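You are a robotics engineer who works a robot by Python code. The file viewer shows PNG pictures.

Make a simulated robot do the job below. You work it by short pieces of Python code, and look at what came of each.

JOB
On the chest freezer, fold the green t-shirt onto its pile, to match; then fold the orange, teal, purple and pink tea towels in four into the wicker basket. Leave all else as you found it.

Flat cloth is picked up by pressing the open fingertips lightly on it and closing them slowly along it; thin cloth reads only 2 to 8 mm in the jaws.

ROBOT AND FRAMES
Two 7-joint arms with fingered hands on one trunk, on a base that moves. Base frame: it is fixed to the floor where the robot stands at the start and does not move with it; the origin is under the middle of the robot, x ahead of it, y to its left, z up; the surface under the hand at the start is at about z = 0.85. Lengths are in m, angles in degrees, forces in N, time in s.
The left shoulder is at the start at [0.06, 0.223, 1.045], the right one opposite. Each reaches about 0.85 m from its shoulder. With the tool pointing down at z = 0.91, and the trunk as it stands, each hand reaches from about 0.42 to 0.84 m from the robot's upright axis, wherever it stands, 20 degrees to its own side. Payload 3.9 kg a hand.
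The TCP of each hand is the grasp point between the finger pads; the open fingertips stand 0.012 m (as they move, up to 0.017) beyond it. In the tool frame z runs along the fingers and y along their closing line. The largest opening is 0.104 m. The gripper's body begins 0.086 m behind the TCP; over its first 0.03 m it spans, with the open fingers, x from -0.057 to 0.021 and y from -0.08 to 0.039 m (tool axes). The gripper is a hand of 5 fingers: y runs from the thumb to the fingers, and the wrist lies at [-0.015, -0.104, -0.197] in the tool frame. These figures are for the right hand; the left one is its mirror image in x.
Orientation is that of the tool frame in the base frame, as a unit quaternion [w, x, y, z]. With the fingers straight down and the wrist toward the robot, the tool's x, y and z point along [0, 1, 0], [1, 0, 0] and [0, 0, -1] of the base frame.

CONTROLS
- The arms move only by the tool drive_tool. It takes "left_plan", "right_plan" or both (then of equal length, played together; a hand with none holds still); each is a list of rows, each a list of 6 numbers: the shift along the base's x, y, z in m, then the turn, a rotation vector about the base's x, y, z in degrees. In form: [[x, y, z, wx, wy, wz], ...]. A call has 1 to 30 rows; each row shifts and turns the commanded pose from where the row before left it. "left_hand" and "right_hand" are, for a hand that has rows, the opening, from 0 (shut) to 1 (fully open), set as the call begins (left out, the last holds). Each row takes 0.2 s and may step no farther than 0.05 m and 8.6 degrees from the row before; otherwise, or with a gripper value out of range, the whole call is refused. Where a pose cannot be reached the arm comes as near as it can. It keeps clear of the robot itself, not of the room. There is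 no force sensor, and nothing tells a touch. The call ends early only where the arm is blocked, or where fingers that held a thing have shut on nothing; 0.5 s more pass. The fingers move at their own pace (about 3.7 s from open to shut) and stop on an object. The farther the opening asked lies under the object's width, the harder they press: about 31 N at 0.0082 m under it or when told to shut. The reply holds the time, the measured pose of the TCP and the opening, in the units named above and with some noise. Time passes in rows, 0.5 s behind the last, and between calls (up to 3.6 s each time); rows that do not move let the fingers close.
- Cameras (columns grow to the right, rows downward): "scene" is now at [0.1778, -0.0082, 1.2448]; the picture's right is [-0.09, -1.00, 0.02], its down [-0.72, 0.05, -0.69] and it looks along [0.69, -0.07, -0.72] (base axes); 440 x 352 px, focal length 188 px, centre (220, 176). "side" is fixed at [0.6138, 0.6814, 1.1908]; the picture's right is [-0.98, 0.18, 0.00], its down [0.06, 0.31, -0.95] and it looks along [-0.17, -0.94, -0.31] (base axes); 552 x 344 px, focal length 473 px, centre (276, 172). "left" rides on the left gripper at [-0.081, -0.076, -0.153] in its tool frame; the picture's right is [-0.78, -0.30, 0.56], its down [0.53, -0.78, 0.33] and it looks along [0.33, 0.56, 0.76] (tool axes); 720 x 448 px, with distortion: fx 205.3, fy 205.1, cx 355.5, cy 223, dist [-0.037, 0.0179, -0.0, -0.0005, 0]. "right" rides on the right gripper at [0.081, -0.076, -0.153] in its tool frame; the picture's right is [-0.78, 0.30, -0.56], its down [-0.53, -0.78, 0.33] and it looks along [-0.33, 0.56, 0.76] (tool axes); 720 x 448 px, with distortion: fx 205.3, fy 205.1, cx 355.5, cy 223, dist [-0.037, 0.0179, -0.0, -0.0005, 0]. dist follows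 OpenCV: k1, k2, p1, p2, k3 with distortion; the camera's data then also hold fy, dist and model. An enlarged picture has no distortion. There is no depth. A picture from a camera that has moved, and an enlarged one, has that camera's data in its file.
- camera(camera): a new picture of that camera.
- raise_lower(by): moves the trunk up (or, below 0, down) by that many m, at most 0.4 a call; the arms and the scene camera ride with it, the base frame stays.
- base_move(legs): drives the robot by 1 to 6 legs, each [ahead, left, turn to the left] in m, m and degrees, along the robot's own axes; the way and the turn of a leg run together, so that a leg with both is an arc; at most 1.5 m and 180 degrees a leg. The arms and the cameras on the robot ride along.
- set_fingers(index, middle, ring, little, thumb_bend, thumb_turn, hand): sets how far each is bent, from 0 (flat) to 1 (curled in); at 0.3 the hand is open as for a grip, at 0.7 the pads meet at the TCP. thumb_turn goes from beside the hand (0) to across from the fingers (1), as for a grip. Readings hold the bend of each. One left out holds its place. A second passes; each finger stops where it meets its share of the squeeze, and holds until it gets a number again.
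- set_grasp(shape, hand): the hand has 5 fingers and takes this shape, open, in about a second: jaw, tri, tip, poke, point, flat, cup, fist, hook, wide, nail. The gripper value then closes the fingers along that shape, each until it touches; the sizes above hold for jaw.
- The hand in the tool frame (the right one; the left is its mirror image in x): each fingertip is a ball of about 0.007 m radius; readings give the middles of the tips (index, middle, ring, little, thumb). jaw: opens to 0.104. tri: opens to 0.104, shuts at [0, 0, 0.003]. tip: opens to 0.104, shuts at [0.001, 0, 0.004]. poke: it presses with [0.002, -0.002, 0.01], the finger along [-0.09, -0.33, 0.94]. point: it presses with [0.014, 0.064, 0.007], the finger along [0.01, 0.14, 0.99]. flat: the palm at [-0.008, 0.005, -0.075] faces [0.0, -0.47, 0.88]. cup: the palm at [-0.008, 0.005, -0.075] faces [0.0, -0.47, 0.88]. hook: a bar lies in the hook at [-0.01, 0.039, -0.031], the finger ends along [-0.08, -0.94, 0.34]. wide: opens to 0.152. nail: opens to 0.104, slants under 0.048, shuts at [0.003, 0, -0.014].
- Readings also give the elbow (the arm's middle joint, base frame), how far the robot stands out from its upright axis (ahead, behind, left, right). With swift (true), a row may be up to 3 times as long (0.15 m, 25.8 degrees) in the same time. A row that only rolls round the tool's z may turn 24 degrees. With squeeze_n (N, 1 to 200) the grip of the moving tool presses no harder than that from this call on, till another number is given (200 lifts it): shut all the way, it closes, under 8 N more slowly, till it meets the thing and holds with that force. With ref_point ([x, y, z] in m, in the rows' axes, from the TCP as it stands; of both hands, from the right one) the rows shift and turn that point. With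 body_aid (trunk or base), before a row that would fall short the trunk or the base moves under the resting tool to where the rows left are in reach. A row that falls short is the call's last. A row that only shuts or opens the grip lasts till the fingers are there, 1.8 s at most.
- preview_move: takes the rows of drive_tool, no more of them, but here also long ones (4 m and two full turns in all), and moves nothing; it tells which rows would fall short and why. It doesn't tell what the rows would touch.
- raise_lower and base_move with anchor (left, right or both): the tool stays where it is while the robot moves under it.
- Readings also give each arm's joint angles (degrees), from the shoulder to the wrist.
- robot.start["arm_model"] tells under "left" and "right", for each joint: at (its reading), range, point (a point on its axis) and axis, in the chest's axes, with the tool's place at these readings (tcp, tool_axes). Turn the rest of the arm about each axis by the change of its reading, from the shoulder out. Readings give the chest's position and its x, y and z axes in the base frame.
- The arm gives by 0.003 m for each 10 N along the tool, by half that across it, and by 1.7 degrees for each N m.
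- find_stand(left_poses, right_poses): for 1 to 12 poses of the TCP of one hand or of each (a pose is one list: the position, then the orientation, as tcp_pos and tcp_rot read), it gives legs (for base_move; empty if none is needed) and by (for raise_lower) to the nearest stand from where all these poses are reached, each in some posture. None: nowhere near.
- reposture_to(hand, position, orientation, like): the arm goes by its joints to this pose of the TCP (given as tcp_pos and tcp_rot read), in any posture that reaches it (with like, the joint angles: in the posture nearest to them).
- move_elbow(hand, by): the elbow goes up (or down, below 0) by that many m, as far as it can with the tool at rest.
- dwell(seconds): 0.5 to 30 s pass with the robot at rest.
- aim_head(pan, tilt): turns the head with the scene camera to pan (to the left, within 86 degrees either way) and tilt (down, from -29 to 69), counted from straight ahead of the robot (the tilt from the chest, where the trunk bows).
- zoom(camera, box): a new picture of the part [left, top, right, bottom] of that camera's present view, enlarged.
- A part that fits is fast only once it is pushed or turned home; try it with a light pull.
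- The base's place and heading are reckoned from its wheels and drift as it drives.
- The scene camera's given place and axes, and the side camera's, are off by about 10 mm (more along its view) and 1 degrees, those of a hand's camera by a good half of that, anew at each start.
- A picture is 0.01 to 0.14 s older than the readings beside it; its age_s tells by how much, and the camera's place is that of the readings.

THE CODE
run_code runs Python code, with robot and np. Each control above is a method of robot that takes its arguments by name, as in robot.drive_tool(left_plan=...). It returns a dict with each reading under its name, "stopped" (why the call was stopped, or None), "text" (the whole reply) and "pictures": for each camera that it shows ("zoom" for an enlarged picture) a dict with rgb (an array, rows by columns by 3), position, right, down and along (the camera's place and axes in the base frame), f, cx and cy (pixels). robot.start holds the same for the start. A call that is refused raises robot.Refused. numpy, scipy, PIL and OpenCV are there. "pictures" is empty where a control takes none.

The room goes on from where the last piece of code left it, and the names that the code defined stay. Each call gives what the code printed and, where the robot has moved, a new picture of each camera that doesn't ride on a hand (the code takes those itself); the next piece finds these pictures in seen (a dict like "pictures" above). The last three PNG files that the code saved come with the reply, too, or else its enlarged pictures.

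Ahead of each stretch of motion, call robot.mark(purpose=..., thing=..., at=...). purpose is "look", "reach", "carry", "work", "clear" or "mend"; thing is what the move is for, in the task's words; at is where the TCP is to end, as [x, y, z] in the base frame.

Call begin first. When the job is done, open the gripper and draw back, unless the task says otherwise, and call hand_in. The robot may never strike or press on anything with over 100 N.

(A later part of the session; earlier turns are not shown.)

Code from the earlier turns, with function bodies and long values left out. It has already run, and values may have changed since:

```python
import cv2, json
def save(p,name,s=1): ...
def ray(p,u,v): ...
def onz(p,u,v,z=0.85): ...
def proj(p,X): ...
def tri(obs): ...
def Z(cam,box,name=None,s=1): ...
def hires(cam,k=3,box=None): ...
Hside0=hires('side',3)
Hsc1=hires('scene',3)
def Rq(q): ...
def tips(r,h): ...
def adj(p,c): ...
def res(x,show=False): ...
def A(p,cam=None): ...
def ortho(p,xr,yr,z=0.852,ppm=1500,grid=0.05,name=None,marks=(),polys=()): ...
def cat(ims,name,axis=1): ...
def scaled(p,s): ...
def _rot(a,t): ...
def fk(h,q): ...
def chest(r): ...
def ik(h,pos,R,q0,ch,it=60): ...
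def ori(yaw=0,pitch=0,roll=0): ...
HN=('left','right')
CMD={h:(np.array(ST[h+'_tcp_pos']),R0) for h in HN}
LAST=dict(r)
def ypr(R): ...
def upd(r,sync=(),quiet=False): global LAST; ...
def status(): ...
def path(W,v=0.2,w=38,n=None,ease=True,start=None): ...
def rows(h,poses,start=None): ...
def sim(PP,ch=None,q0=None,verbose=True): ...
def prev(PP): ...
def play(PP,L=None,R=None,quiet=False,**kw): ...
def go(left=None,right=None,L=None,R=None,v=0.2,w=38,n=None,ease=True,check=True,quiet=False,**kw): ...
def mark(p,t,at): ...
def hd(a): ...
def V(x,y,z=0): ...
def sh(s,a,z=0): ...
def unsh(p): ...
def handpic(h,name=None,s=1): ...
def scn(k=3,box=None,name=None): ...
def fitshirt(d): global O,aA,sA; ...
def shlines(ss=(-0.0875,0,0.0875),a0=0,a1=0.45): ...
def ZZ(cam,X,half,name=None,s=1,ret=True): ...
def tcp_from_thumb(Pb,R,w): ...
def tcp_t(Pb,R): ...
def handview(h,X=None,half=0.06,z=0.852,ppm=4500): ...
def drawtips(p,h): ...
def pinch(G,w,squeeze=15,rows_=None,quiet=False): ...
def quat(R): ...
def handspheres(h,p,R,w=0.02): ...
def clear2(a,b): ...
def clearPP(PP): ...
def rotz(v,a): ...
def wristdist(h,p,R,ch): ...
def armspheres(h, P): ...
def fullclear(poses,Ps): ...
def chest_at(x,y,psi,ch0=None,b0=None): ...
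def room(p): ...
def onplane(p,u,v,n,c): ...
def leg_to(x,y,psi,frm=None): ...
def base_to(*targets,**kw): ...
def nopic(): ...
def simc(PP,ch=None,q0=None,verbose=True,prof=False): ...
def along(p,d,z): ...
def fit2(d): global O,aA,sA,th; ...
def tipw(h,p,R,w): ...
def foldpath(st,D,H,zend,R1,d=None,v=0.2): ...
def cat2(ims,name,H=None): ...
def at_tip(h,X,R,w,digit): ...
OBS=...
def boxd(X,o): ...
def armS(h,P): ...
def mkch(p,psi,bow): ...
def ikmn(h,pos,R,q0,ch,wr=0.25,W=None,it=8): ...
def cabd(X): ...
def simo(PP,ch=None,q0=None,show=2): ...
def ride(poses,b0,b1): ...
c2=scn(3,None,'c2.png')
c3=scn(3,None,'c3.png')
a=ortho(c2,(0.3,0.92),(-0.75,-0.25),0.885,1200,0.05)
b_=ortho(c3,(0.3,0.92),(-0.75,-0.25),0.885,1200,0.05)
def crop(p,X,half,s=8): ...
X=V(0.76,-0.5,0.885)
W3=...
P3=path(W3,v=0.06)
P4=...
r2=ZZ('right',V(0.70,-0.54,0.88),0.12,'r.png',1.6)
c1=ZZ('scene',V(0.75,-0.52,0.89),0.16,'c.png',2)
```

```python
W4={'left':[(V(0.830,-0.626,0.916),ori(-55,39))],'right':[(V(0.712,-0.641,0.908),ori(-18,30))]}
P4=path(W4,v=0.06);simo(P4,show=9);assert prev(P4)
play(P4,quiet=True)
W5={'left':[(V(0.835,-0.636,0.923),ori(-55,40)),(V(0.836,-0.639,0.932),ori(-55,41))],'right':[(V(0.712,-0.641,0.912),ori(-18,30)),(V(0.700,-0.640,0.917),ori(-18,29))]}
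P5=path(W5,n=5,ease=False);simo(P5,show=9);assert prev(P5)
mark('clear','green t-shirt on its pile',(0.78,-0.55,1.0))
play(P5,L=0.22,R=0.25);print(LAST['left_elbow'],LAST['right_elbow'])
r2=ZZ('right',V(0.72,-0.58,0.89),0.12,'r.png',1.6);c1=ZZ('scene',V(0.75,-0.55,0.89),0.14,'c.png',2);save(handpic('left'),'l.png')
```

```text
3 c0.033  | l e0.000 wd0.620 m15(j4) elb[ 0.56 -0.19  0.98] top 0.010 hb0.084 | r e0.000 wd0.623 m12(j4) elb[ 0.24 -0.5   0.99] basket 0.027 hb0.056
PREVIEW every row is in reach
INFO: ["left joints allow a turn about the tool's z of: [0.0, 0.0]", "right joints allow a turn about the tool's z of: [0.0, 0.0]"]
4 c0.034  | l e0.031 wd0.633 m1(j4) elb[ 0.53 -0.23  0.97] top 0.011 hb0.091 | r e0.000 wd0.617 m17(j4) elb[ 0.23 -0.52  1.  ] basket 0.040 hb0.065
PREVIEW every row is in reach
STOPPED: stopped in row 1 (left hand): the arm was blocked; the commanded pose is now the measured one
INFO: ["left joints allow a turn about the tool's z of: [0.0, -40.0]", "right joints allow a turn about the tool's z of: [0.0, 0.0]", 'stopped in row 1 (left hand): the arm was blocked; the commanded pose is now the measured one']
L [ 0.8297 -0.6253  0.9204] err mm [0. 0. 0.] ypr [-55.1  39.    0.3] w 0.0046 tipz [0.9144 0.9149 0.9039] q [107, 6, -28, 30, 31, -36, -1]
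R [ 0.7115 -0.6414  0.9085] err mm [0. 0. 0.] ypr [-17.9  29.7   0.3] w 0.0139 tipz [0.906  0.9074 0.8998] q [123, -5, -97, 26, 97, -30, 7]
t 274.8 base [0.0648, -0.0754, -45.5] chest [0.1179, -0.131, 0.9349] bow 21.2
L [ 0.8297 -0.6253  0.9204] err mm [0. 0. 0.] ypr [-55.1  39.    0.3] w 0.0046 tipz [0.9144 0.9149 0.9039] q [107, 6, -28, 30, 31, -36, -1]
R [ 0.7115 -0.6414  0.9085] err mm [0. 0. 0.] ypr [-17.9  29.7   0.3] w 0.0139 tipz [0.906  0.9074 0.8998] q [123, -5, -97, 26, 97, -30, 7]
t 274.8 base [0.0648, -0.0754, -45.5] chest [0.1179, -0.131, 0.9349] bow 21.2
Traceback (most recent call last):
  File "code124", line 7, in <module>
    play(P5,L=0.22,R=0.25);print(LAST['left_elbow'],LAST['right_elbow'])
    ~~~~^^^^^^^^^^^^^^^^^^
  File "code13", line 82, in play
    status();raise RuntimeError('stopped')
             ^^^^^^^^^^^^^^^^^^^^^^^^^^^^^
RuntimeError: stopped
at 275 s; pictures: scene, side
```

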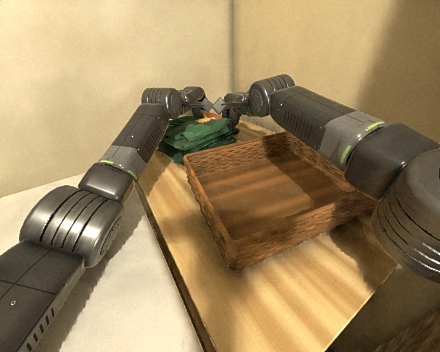

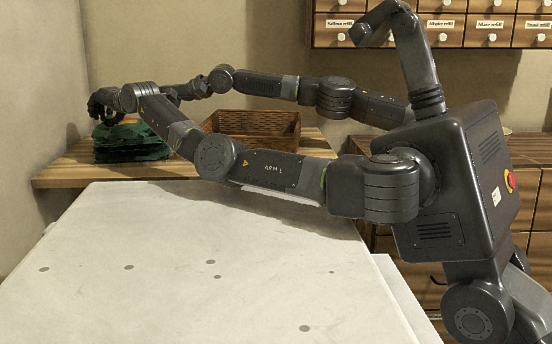

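```python
print(LAST['left_elbow'],LAST['right_elbow'])
save(A(hires('side',2,None),'side'),'s0.png')
mark('mend','left elbow off the freezer lid',CMD['left'][0])
upd(robot.move_elbow(hand='left',by=0.08));print(LAST['left_elbow'],LAST['right_elbow'])
r2=ZZ('right',V(0.72,-0.58,0.89),0.12,None,1);c1=ZZ('scene',V(0.75,-0.55,0.89),0.14,None,2);cat2([r2,c1],'c.png',600);save(handpic('left'),'l.png')
```

```text
[0.545, -0.218, 0.916] [0.2379, -0.503, 0.988]
L [ 0.8306 -0.6257  0.9214] err mm [ 0.9 -0.4  1. ] ypr [-54.9  39.3   0.1] w 0.0183 tipz [0.9232 0.9232 0.9047] q [126, 11, -119, 29, 102, -15, 18]
R [ 0.7114 -0.6414  0.9098] err mm [-0.1  0.   1.3] ypr [-17.9  29.9   0.3] w 0.0142 tipz [0.9064 0.9056 0.8954] q [123, -5, -97, 26, 97, -30, 7]
t 279.0 base [0.0648, -0.0755, -45.5] chest [0.1177, -0.1309, 0.9356] bow 21.2
[0.554, -0.194, 0.997] [0.238, -0.503, 0.989]
at 279 s; pictures: scene, side, s0.png, c.png, l.png
```

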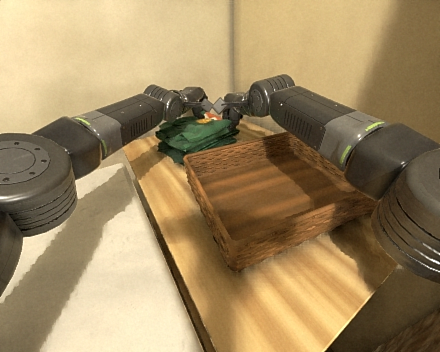

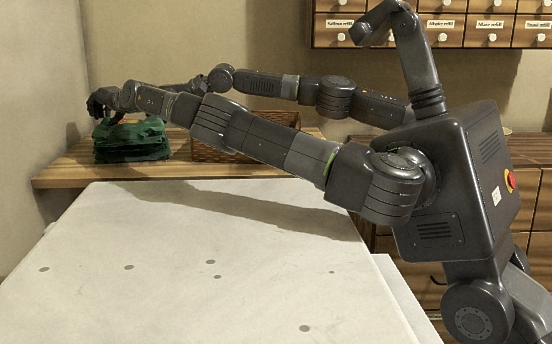

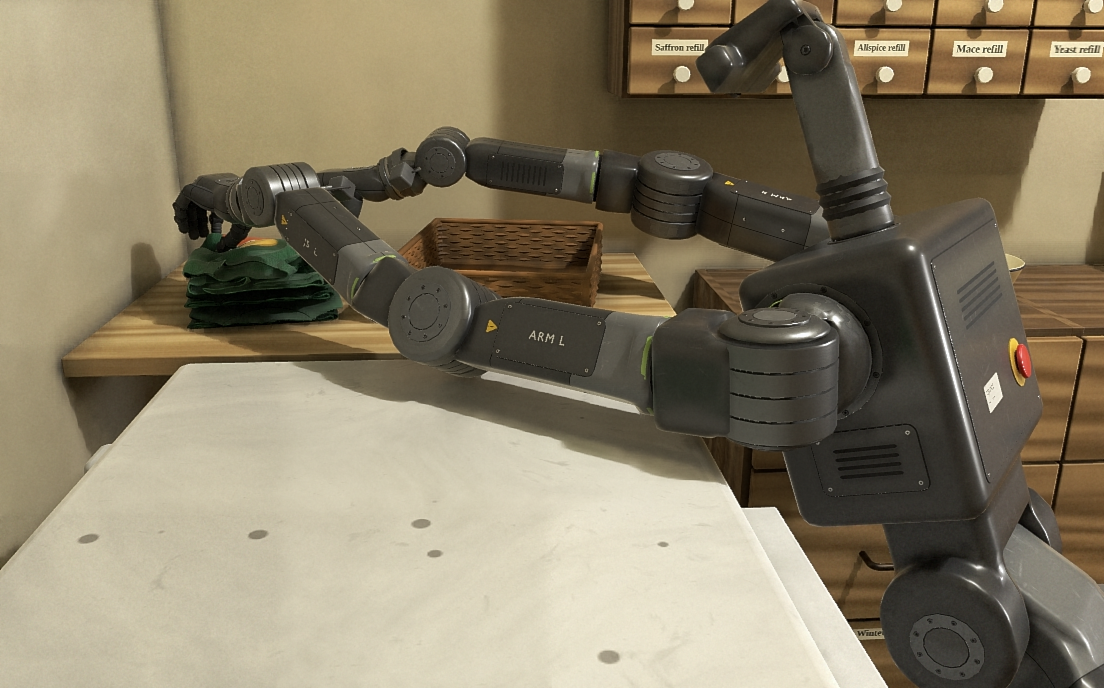

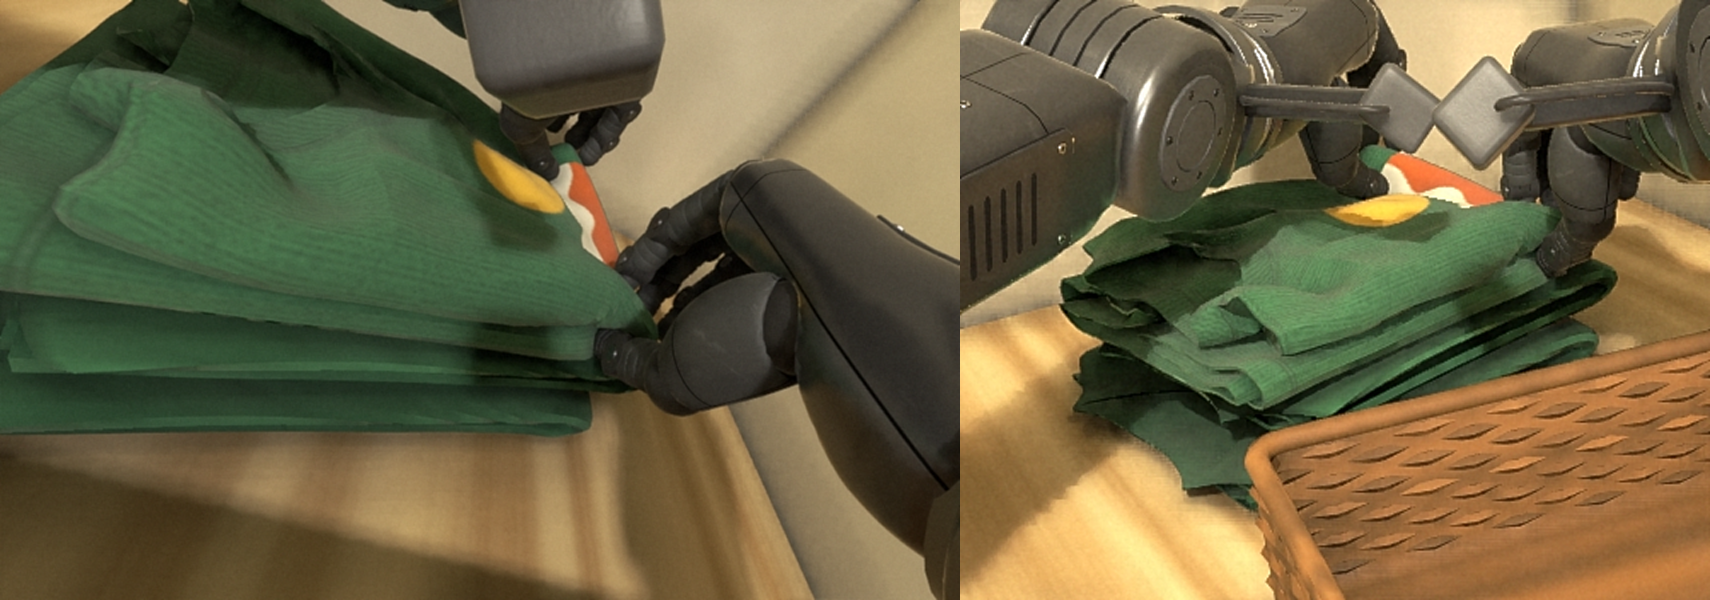

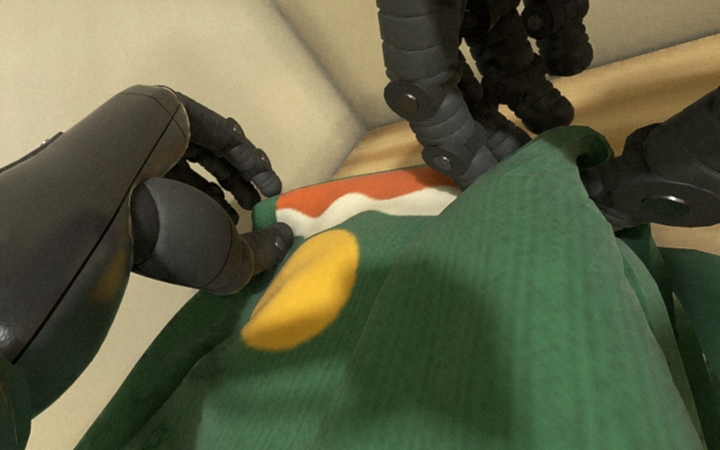

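```python
W5={'left':[(V(0.828,-0.622,0.932),ori(-55,40)),(V(0.822,-0.612,0.95),ori(-55,40)),(V(0.79,-0.53,1.01),ori(-55,34))],
    'right':[(V(0.709,-0.640,0.918),ori(-18,30)),(V(0.694,-0.636,0.929),ori(-18,30)),(V(0.635,-0.60,1.01),ori(-18,28))]}
P5=path(W5,v=0.09);simo(P5,show=1)
nopic()
```

```text
0 c0.031  | l e0.000 wd0.619 m16(j4) elb[ 0.56 -0.19  1.  ] top 0.012 hb0.091 | r e0.000 wd0.623 m11(j4) elb[ 0.24 -0.5   0.99] basket 0.031 hb0.064
1 c0.035  | l e0.000 wd0.612 m21(j4) elb[ 0.56 -0.18  1.02] top 0.012 hb0.100 | r e0.000 wd0.614 m20(j4) elb[ 0.22 -0.52  1.  ] basket 0.047 hb0.070
2 c0.041  | l e0.000 wd0.606 m20(j3) elb[ 0.56 -0.17  1.04] top 0.012 hb0.107 | r e0.000 wd0.605 m25(j2) elb[ 0.21 -0.53  1.02] cab 0.036 hb0.075
3 c0.046  | l e0.000 wd0.599 m19(j3) elb[ 0.56 -0.15  1.05] top 0.012 hb0.117 | r e0.000 wd0.597 m27(j2) elb[ 0.2  -0.54  1.03] cab 0.021 hb0.074
4 c0.051  | l e0.000 wd0.592 m18(j3) elb[ 0.56 -0.14  1.06] top 0.012 hb0.126 | r e0.000 wd0.590 m29(j2) elb[ 0.19 -0.54  1.04] cab 0.009 hb0.072
5 c0.056  | l e0.000 wd0.585 m18(j3) elb[ 0.56 -0.13  1.07] top 0.012 hb0.136 | r e0.000 wd0.583 m30(j2) elb[ 0.18 -0.54  1.05] cab -0.002 hb0.073
6 c0.061  | l e0.000 wd0.577 m18(j3) elb[ 0.57 -0.11  1.09] top 0.012 hb0.145 | r e0.000 wd0.578 m32(j2) elb[ 0.17 -0.54  1.06] cab -0.010 hb0.080
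7 c0.066  | l e0.000 wd0.567 m17(j3) elb[ 0.57 -0.09  1.1 ] top 0.012 hb0.153 | r e0.000 wd0.574 m31(j1) elb[ 0.16 -0.54  1.07] cab -0.016 hb0.087
8 c0.069  | l e0.000 wd0.562 m17(j3) elb[ 0.57 -0.08  1.1 ] top 0.012 hb0.157 | r e0.000 wd0.573 m30(j1) elb[ 0.16 -0.54  1.08] cab -0.018 hb0.090
at 279 s; pictures: z.png
```

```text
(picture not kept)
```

```python
W5={'left':[(V(0.828,-0.622,0.932),ori(-55,40)),(V(0.826,-0.608,0.952),ori(-55,40)),(V(0.83,-0.47,1.0),ori(-50,32))],
    'right':[(V(0.709,-0.640,0.918),ori(-18,30)),(V(0.695,-0.636,0.932),ori(-18,30)),(V(0.69,-0.52,0.995),ori(-8,26))]}
P5=path(W5,v=0.11);simo(P5,show=2)
mark('clear','green t-shirt on its pile',(0.83,-0.47,1.0))
play(P5,L=0.25,R=0.27);print(LAST['left_elbow'],LAST['right_elbow'])
r2=ZZ('right',V(0.75,-0.56,0.89),0.16,None,1);l2=ZZ('left',V(0.77,-0.56,0.89),0.15,None,1);cat2([l2,r2],'r.png',600)
c1=ZZ('scene',V(0.76,-0.55,0.89),0.14,'c.png',2)
ZZ('side',V(0.76,-0.5,0.89),0.1,'s.png',2)
```

```text
1 c0.039  | l e0.000 wd0.612 m22(j4) elb[ 0.56 -0.18  1.02] top 0.012 hb0.103 | r e0.000 wd0.613 m21(j4) elb[ 0.22 -0.52  1.01] bowls 0.048 hb0.073
3 c0.045  | l e0.000 wd0.599 m19(j3) elb[ 0.57 -0.15  1.05] top 0.012 hb0.121 | r e0.000 wd0.612 m22(j4) elb[ 0.22 -0.52  1.02] cab 0.043 hb0.086
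5 c0.051  | l e0.000 wd0.585 m17(j3) elb[ 0.57 -0.11  1.07] top 0.012 hb0.139 | r e0.000 wd0.609 m22(j2) elb[ 0.22 -0.52  1.03] cab 0.037 hb0.090
7 c0.057  | l e0.000 wd0.568 m15(j3) elb[ 0.57 -0.08  1.09] top 0.012 hb0.152 | r e0.000 wd0.604 m21(j2) elb[ 0.21 -0.51  1.04] cab 0.033 hb0.094
9 c0.063  | l e0.000 wd0.553 m14(j3) elb[ 0.58 -0.05  1.1 ] top 0.012 hb0.163 | r e0.000 wd0.599 m20(j2) elb[ 0.22 -0.5   1.05] cab 0.034 hb0.096
INFO: ["left joints allow a turn about the tool's z of: [0.0, -90.0]", "right joints allow a turn about the tool's z of: [50.0, -20.0]"]
L [ 0.8311 -0.4695  1.0003] err mm [1.1 0.5 0.3] ypr [-50.1  32.5  -0.3] w 0.0258 tipz [1.0002 1.0008 0.9793] q [148, 36, -122, 66, 85, -31, 37]
R [ 0.6897 -0.5198  0.9952] err mm [-0.3  0.2  0.2] ypr [-8.2 26.  -0. ] w 0.0284 tipz [0.9939 0.9935 0.9757] q [134, -2, -91, 46, 92, -43, 17]
t 282.1 base [0.0648, -0.0755, -45.5] chest [0.1184, -0.1304, 0.9352] bow 21.2
[0.586, -0.035, 1.078] [0.212, -0.506, 1.048]
at 282 s; pictures: scene, side, r.png, c.png, s.png
```

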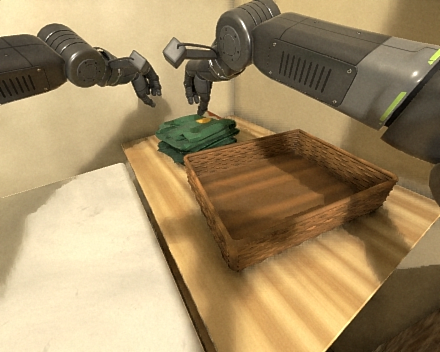

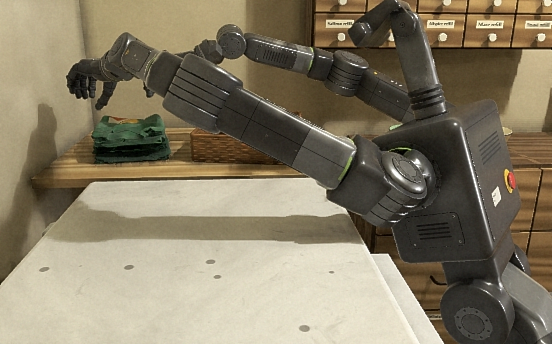

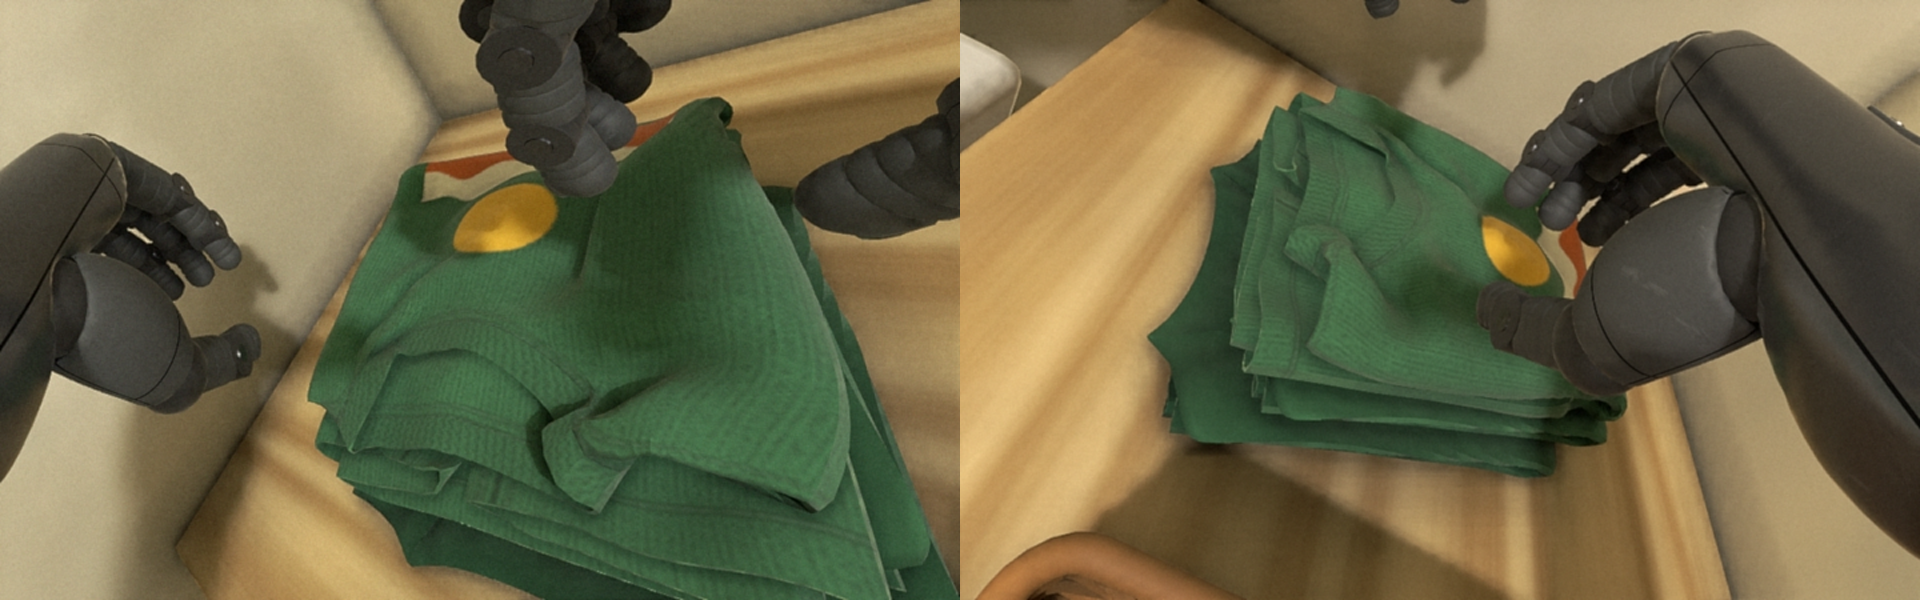

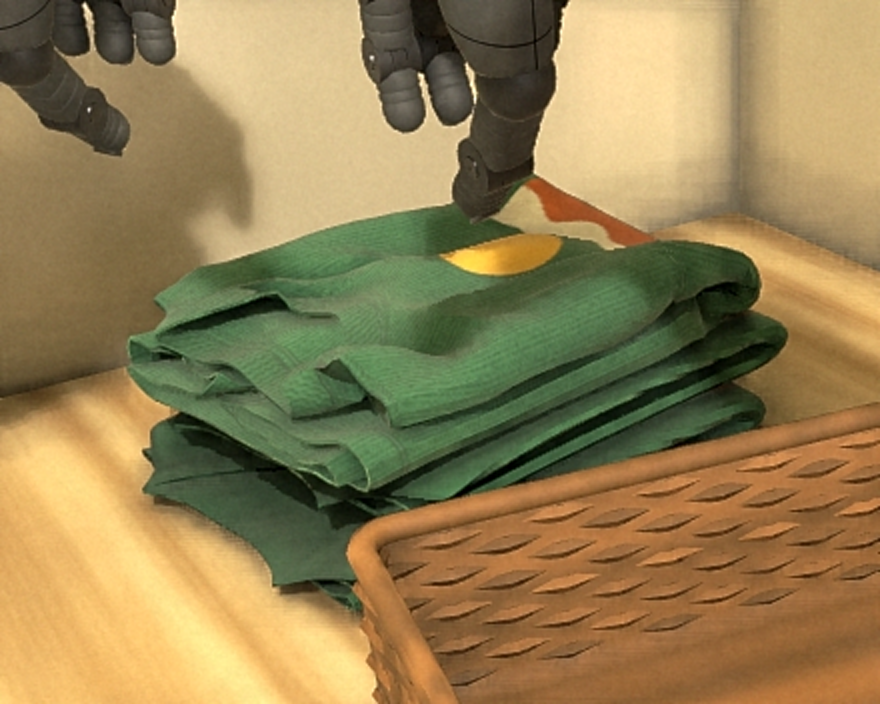

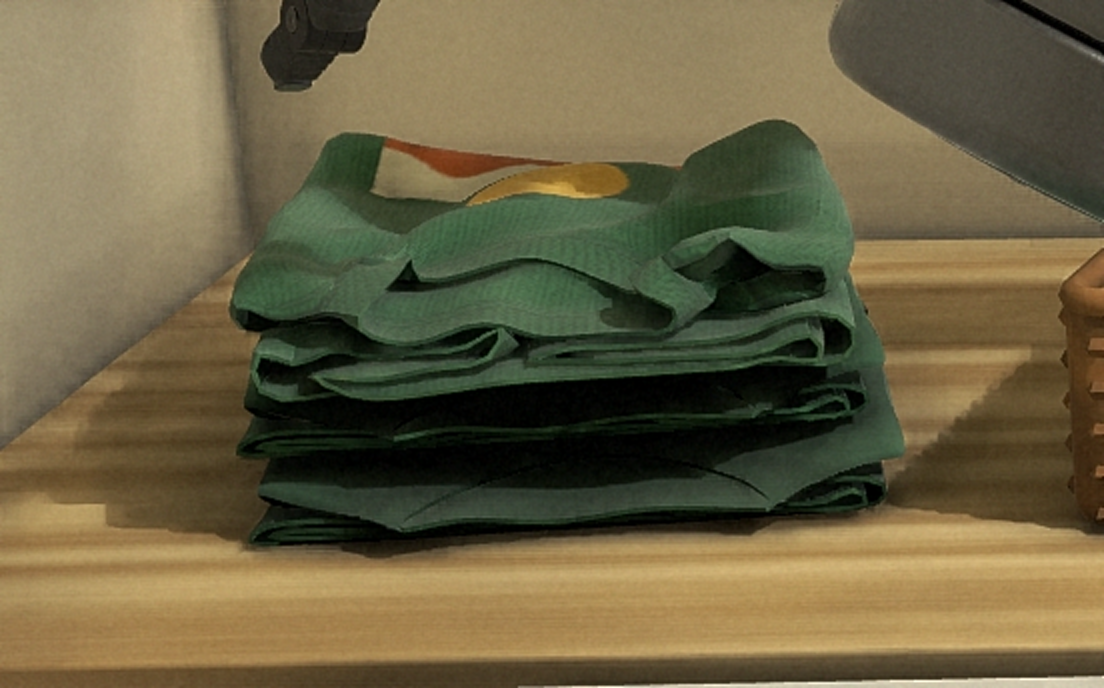

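```python
c3=scn(3,None,'c3.png');PILE_SIDE=A(hires('side',3,None),'side')
ortho(c3,(0.2,0.7),(-0.82,-0.3),0.92,1800,0.02,'o.png');
```

```text
at 282 s; pictures: c3.png, o.png
```

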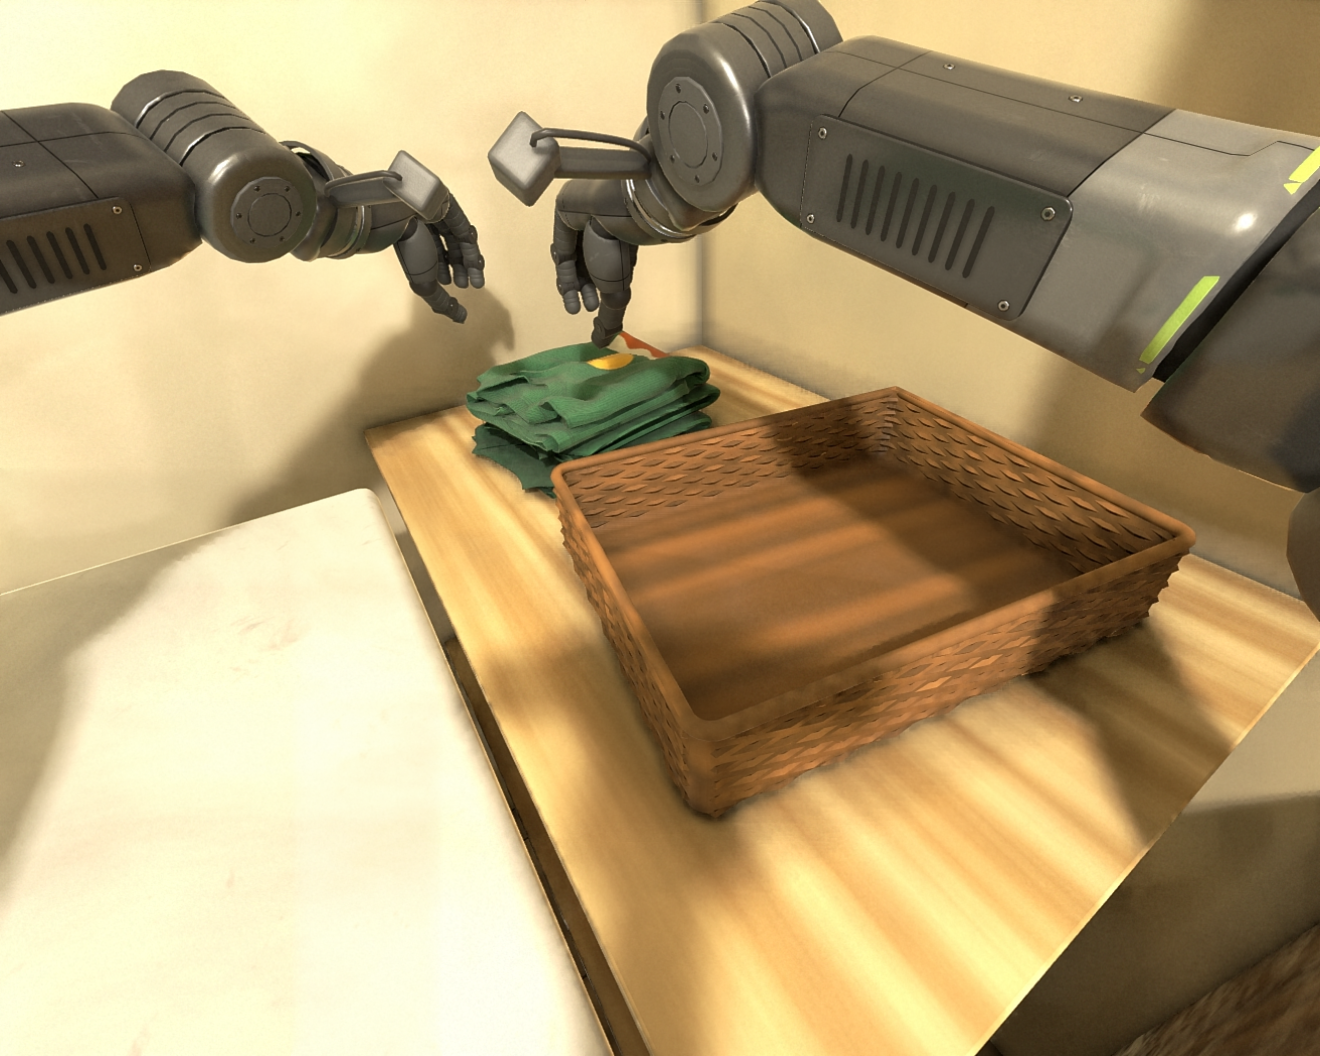

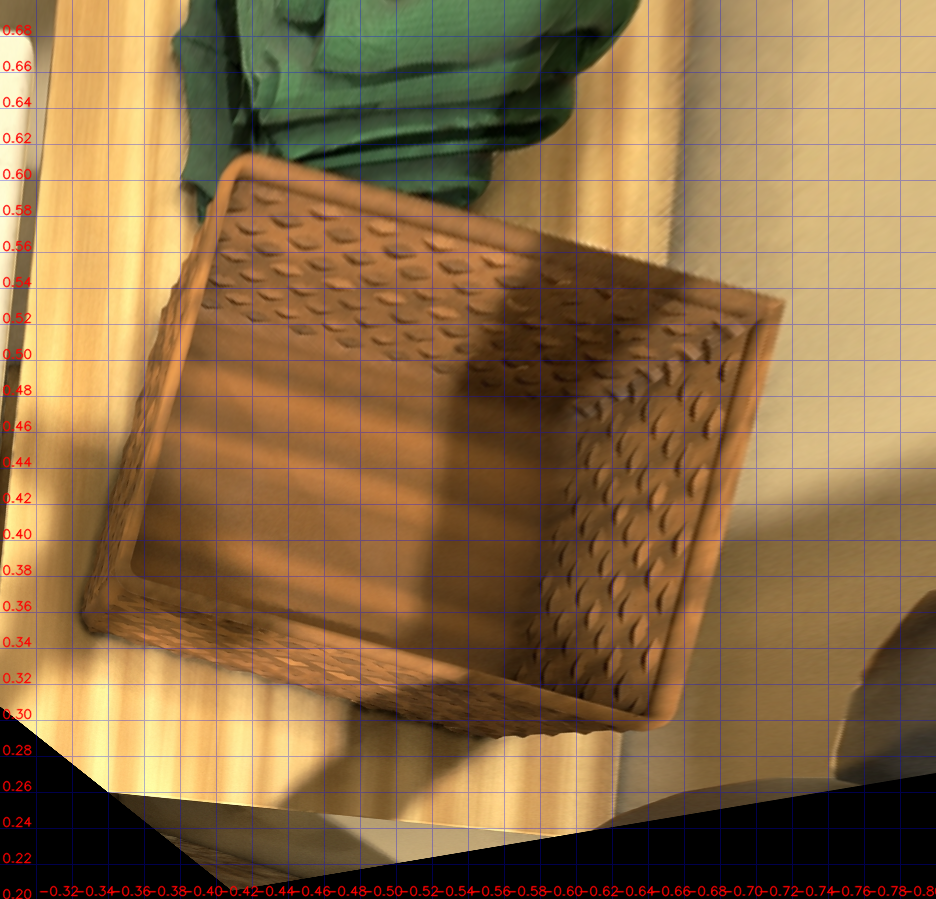

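```python
BK=np.array([onz(c3,u,v,0.92) for u,v in [(704,733),(558,466),(894,390),(1188,534)]]);print(BK)
print([round(np.linalg.norm(BK[i]-BK[(i+1)%4]),3) for i in range(4)],BK.mean(0),np.degrees(np.arctan2(*(BK[1]-BK[0]+BK[2]-BK[3])[1::-1])))
print('floor corners',[onz(c3,u,v,0.856) for u,v in [(594,528),(872,455)]])
save(Hsc1,'t.png')
ortho(Hsc1,(0.3,1.2),(0.4,1.25),0.86,1000,0.05,'o.png');
```

```text
[[ 0.3777 -0.3692  0.92  ]
 [ 0.6126 -0.4347  0.92  ]
 [ 0.5281 -0.7264  0.92  ]
 [ 0.2989 -0.6644  0.92  ]]
[np.float64(0.244), np.float64(0.304), np.float64(0.237), np.float64(0.305)] [ 0.4543 -0.5487  0.92  ] -15.361598671752983
floor corners [array([ 0.6087, -0.455 ,  0.856 ]), array([ 0.5325, -0.7191,  0.856 ])]
at 282 s; pictures: t.png, o.png
```

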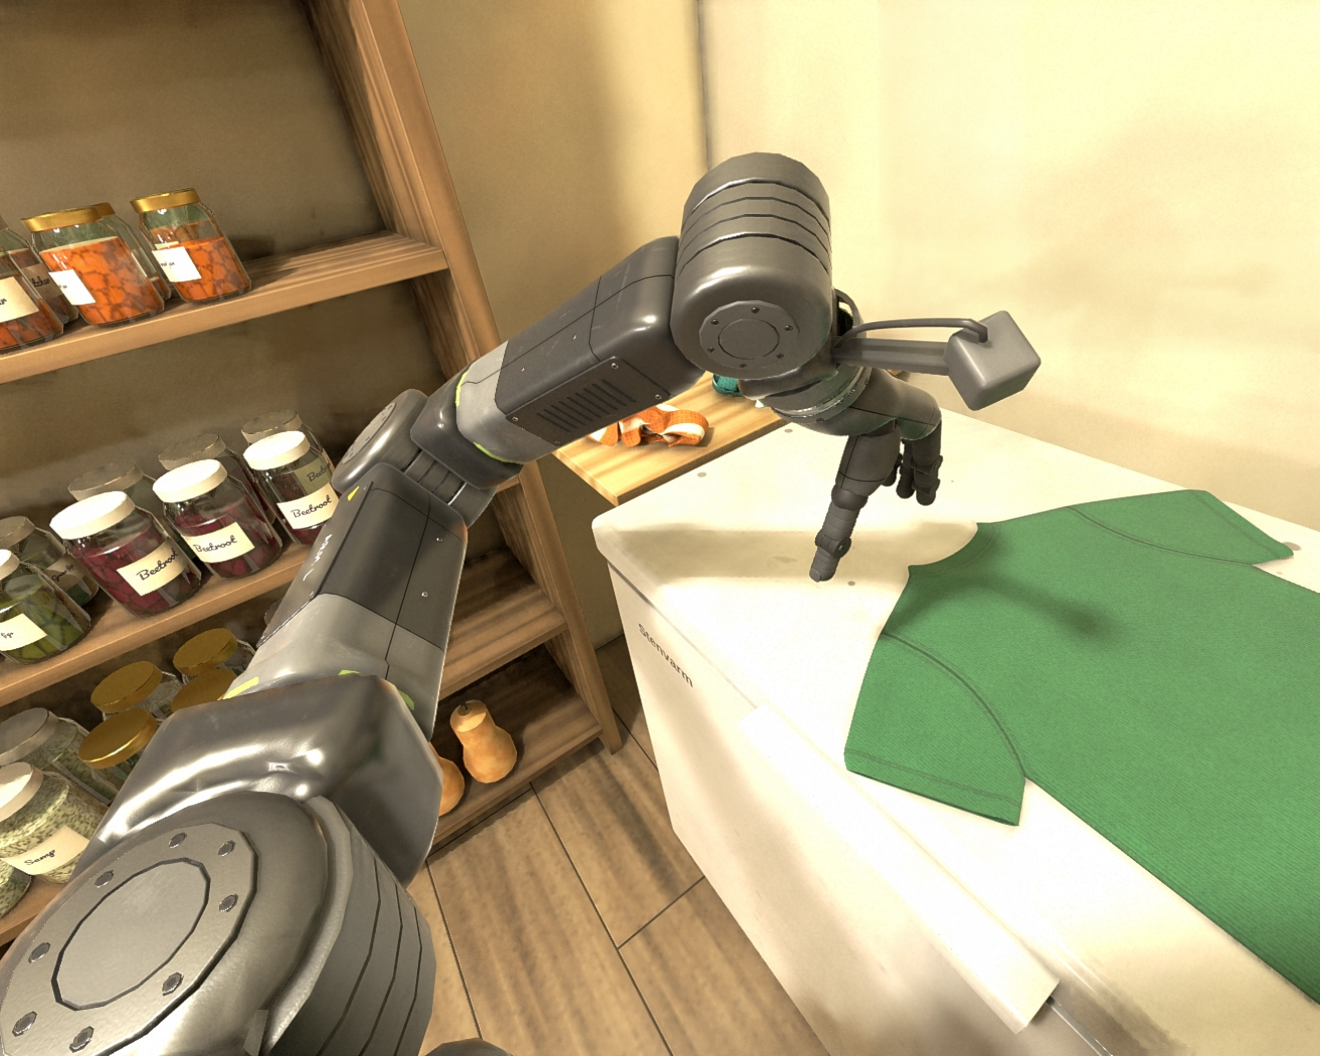

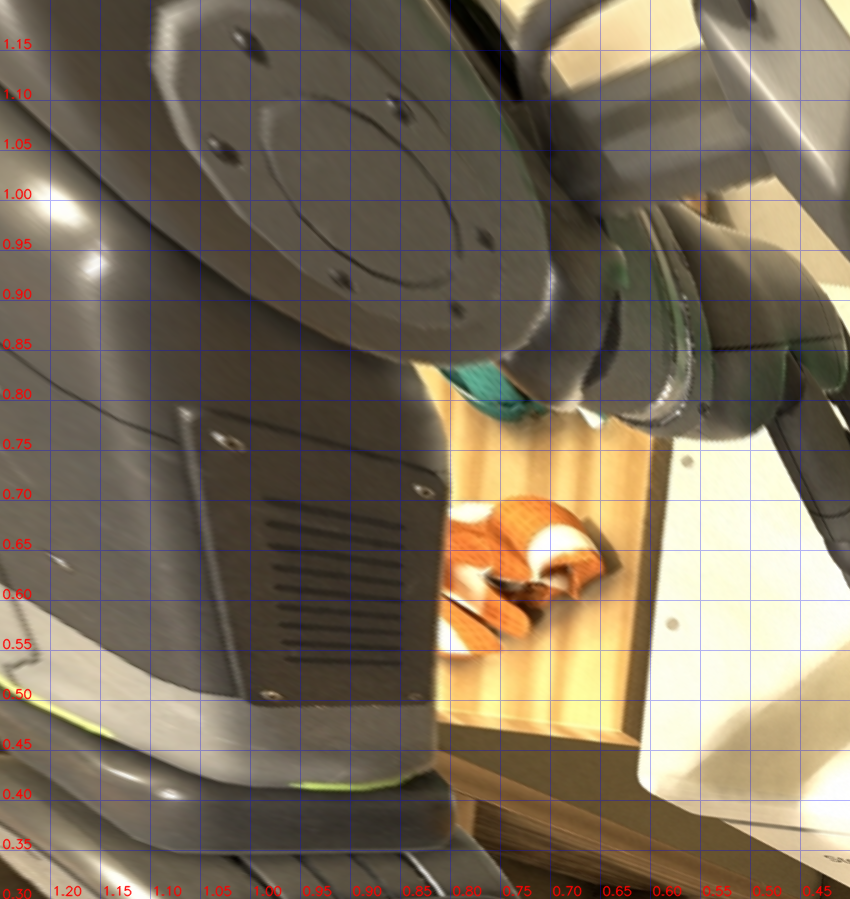

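```python
OBS['basket']=(V(0.4543,-0.5487),-15.4,(0.125,0.157),0.925)
mark('reach','orange tea towel',(0.62,0.72,0.9))
base_to((0.02,0.08,-30),(0.02,0.25,2))
print(LAST['left_elbow'],LAST['right_elbow'])
upd(robot.raise_lower(by=0.12),sync=HN);print(LAST['left_elbow'],LAST['right_elbow'])
upd(robot.aim_head(pan=35,tilt=28),quiet=True)
c1=scn(3,None,'c.png')
```

```text
L [0.8246 0.562  1.0007] err mm [0. 0. 0.] ypr [-2.2 32.3 -0.1] w 0.0258 tipz [1.0005 1.0012 0.9798] q [148, 36, -122, 66, 86, -31, 36]
R [0.7677 0.4236 0.9953] err mm [0. 0. 0.] ypr [40.1 26.1 -0.1] w 0.0284 tipz [0.9941 0.9936 0.9758] q [134, -2, -91, 45, 92, -43, 17]
t 285.5 base [0.0195, 0.2514, 1.9] chest [0.0961, 0.2581, 0.9353] bow 21.2
[0.339, 0.669, 1.078] [0.438, 0.078, 1.048]
INFO: ['the right hand was carried 0.015 m aside']
L [0.8264 0.5621 1.1169] err mm [0. 0. 0.] ypr [-2.2 32.2 -0.4] w 0.0258 tipz [1.1167 1.1173 1.096 ] q [104, 26, -58, 44, 56, -48, 11]
R [0.7529 0.4236 1.1515] err mm [0. 0. 0.] ypr [41.  28.1 -2.2] w 0.0284 tipz [1.1508 1.1509 1.1314] q [117, -19, -53, 8, 73, -47, -13]
t 287.7 base [0.0195, 0.2514, 1.9] chest [0.0351, 0.2558, 1.0721] bow 8.6
[0.356, 0.618, 1.105] [0.358, 0.166, 1.176]
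at 289 s; pictures: scene, side, c.png
```

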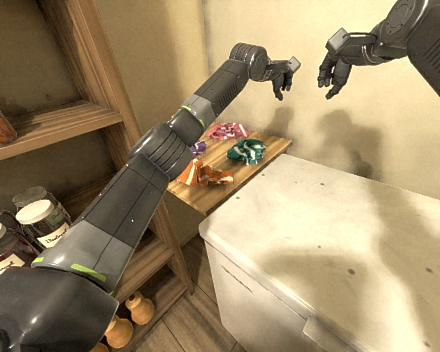

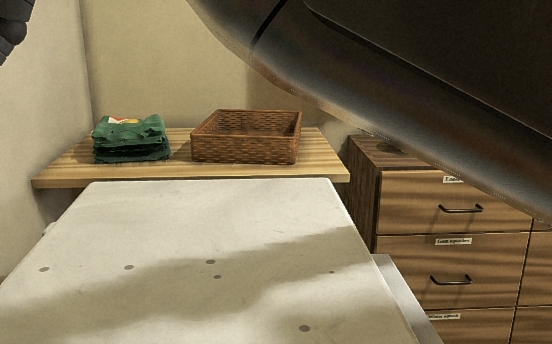

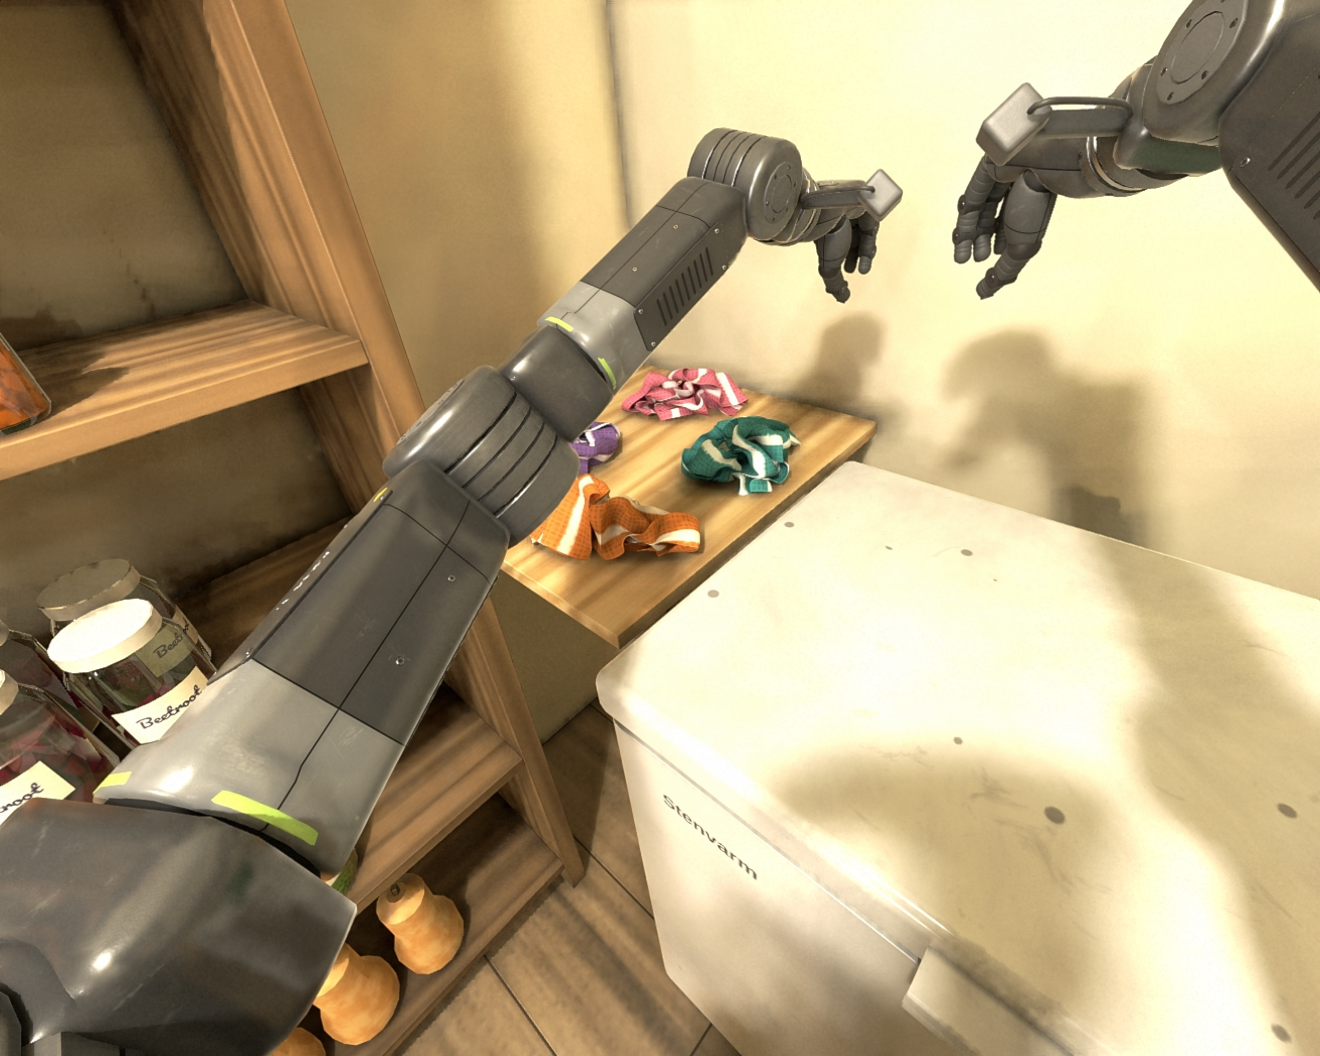

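```python
for n,(u,v,z) in dict(post_floor=(575,886,0.0),post_floor2=(586,872,0.0),shelf_nr=(618,640,0.85),shelf_fr=(877,424,0.85),frz_nl=(600,680,0.85),frz_fl=(852,462,0.85),wallcorner=(640,365,0.85)).items():
    X=onz(c1,u,v,z);print(n,X,room(X))
o1=ZZ('scene',V(0.62,0.76,0.87),0.11,'a.png',2.5)
cat2([handpic('left'),handpic('right')],'h.png')
o2=ZZ('scene',V(0.85,0.82,0.87),0.14,'b.png',2.5)
```

```text
post_floor [0.4149 0.8484 0.    ] [0.3224 0.8877 0.    ]
post_floor2 [0.4481 0.8481 0.    ] [0.3555 0.8909 0.    ]
shelf_nr [0.4477 0.6203 0.85  ] [0.3793 0.6644 0.85  ]
shelf_fr [1.0334 0.5696 0.85  ] [0.967  0.6762 0.85  ]
frz_nl [0.3995 0.6016 0.85  ] [0.3333 0.6406 0.85  ]
frz_fl [0.9    0.5571 0.85  ] [0.8357 0.6496 0.85  ]
wallcorner [1.0752 1.0959 0.85  ] [0.9526 1.204  0.85  ]
at 289 s; pictures: a.png, h.png, b.png
```

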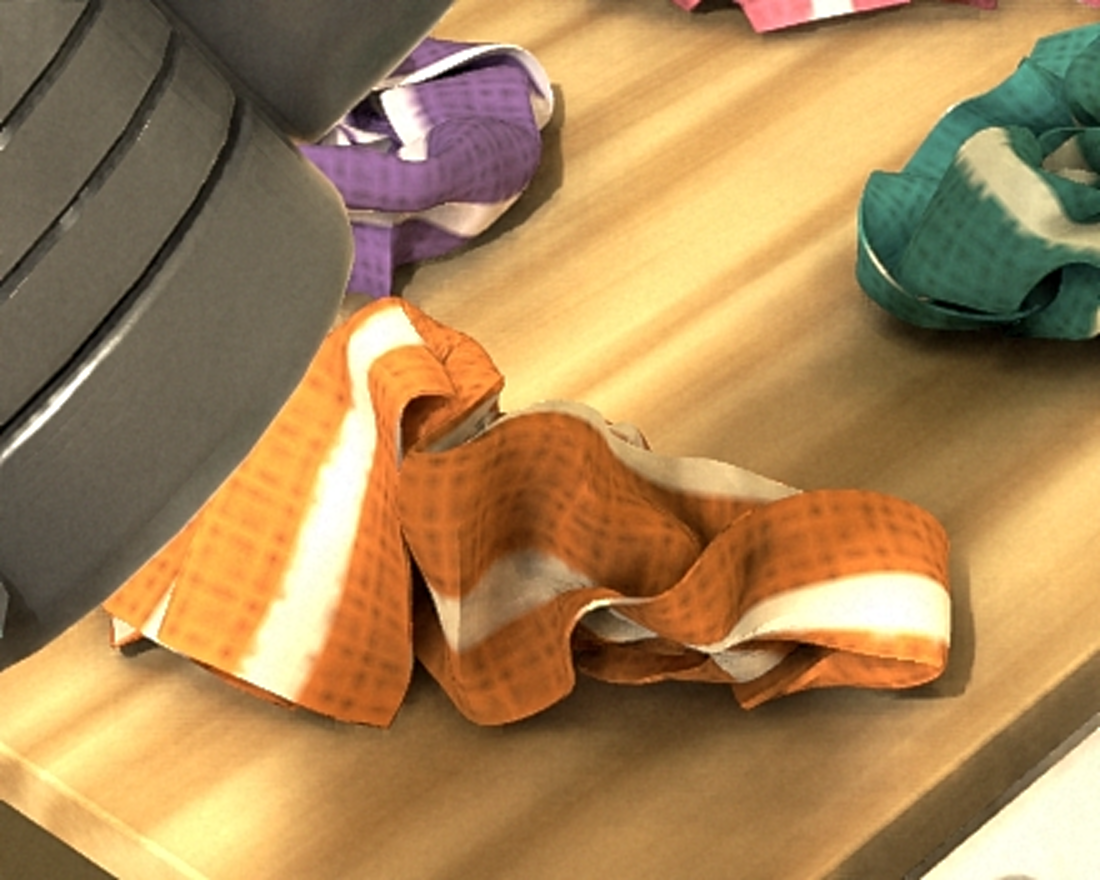

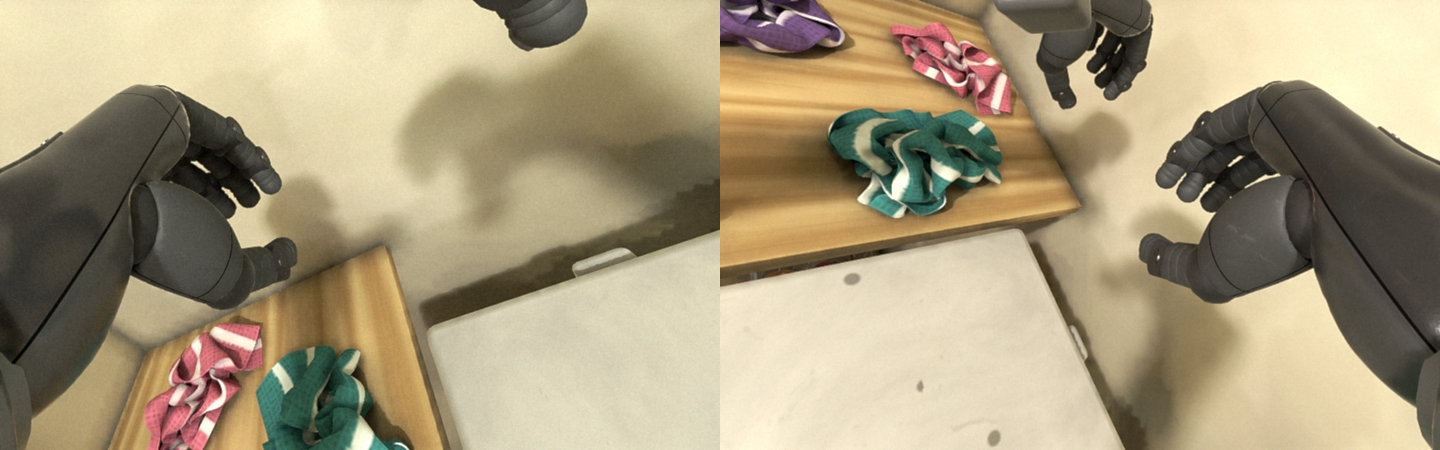

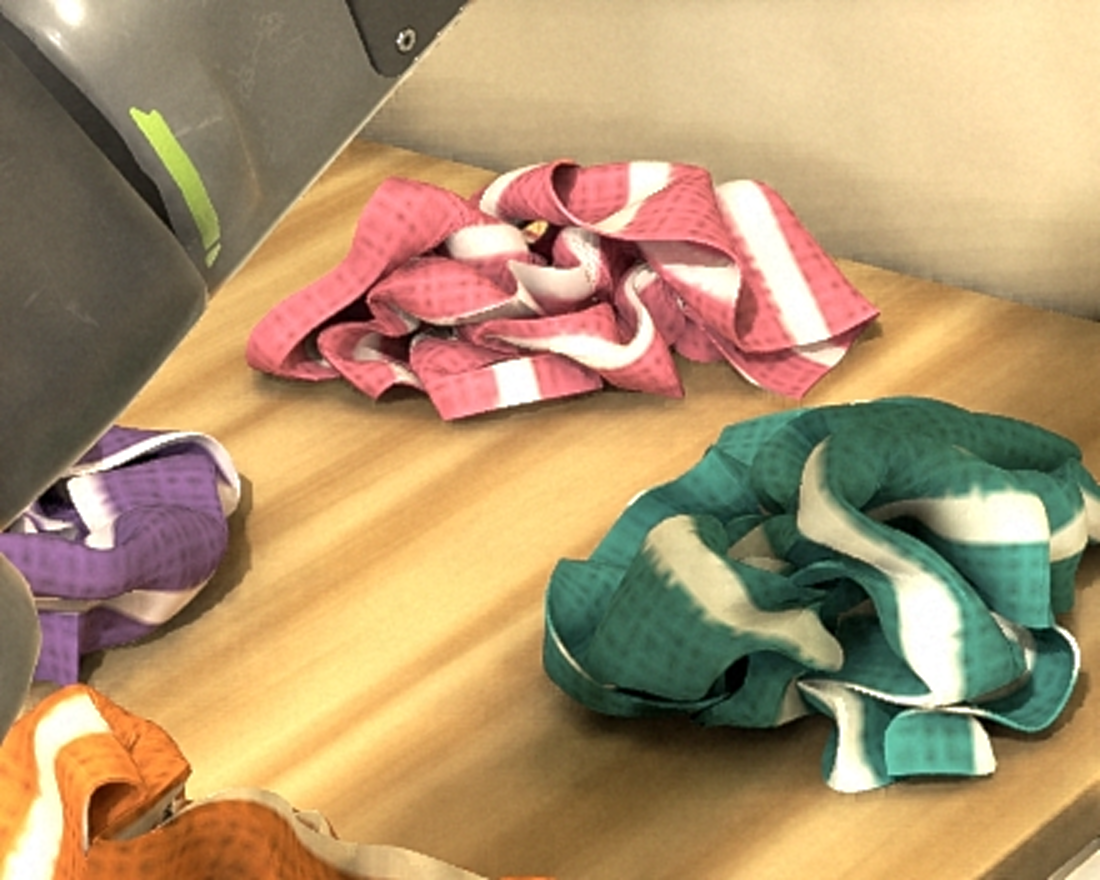

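```python
for n,(u,v) in dict(c1=(390,725),c2=(745,707),e=(108,610),top=(410,405)).items(): print(n,onz(o1,u,v,0.853),onz(o1,u,v,0.865))
cat2([ortho(o1,(0.48,0.72),(0.6,0.9),0.858,2600,0.02),ortho(Hsc1,(0.48,0.72),(0.6,0.9),0.858,2600,0.02)],'o.png')
o3=ZZ('scene',V(0.555,0.76,0.86),0.03,'a.png',2.5)
```

```text
c1 [0.5241 0.7343 0.853 ] [0.5143 0.7226 0.865 ]
c2 [0.5752 0.6645 0.853 ] [0.564  0.6547 0.865 ]
e [0.5195 0.831  0.853 ] [0.5098 0.8165 0.865 ]
top [0.6334 0.8289 0.853 ] [0.6205 0.8145 0.865 ]
at 289 s; pictures: o.png, a.png
```

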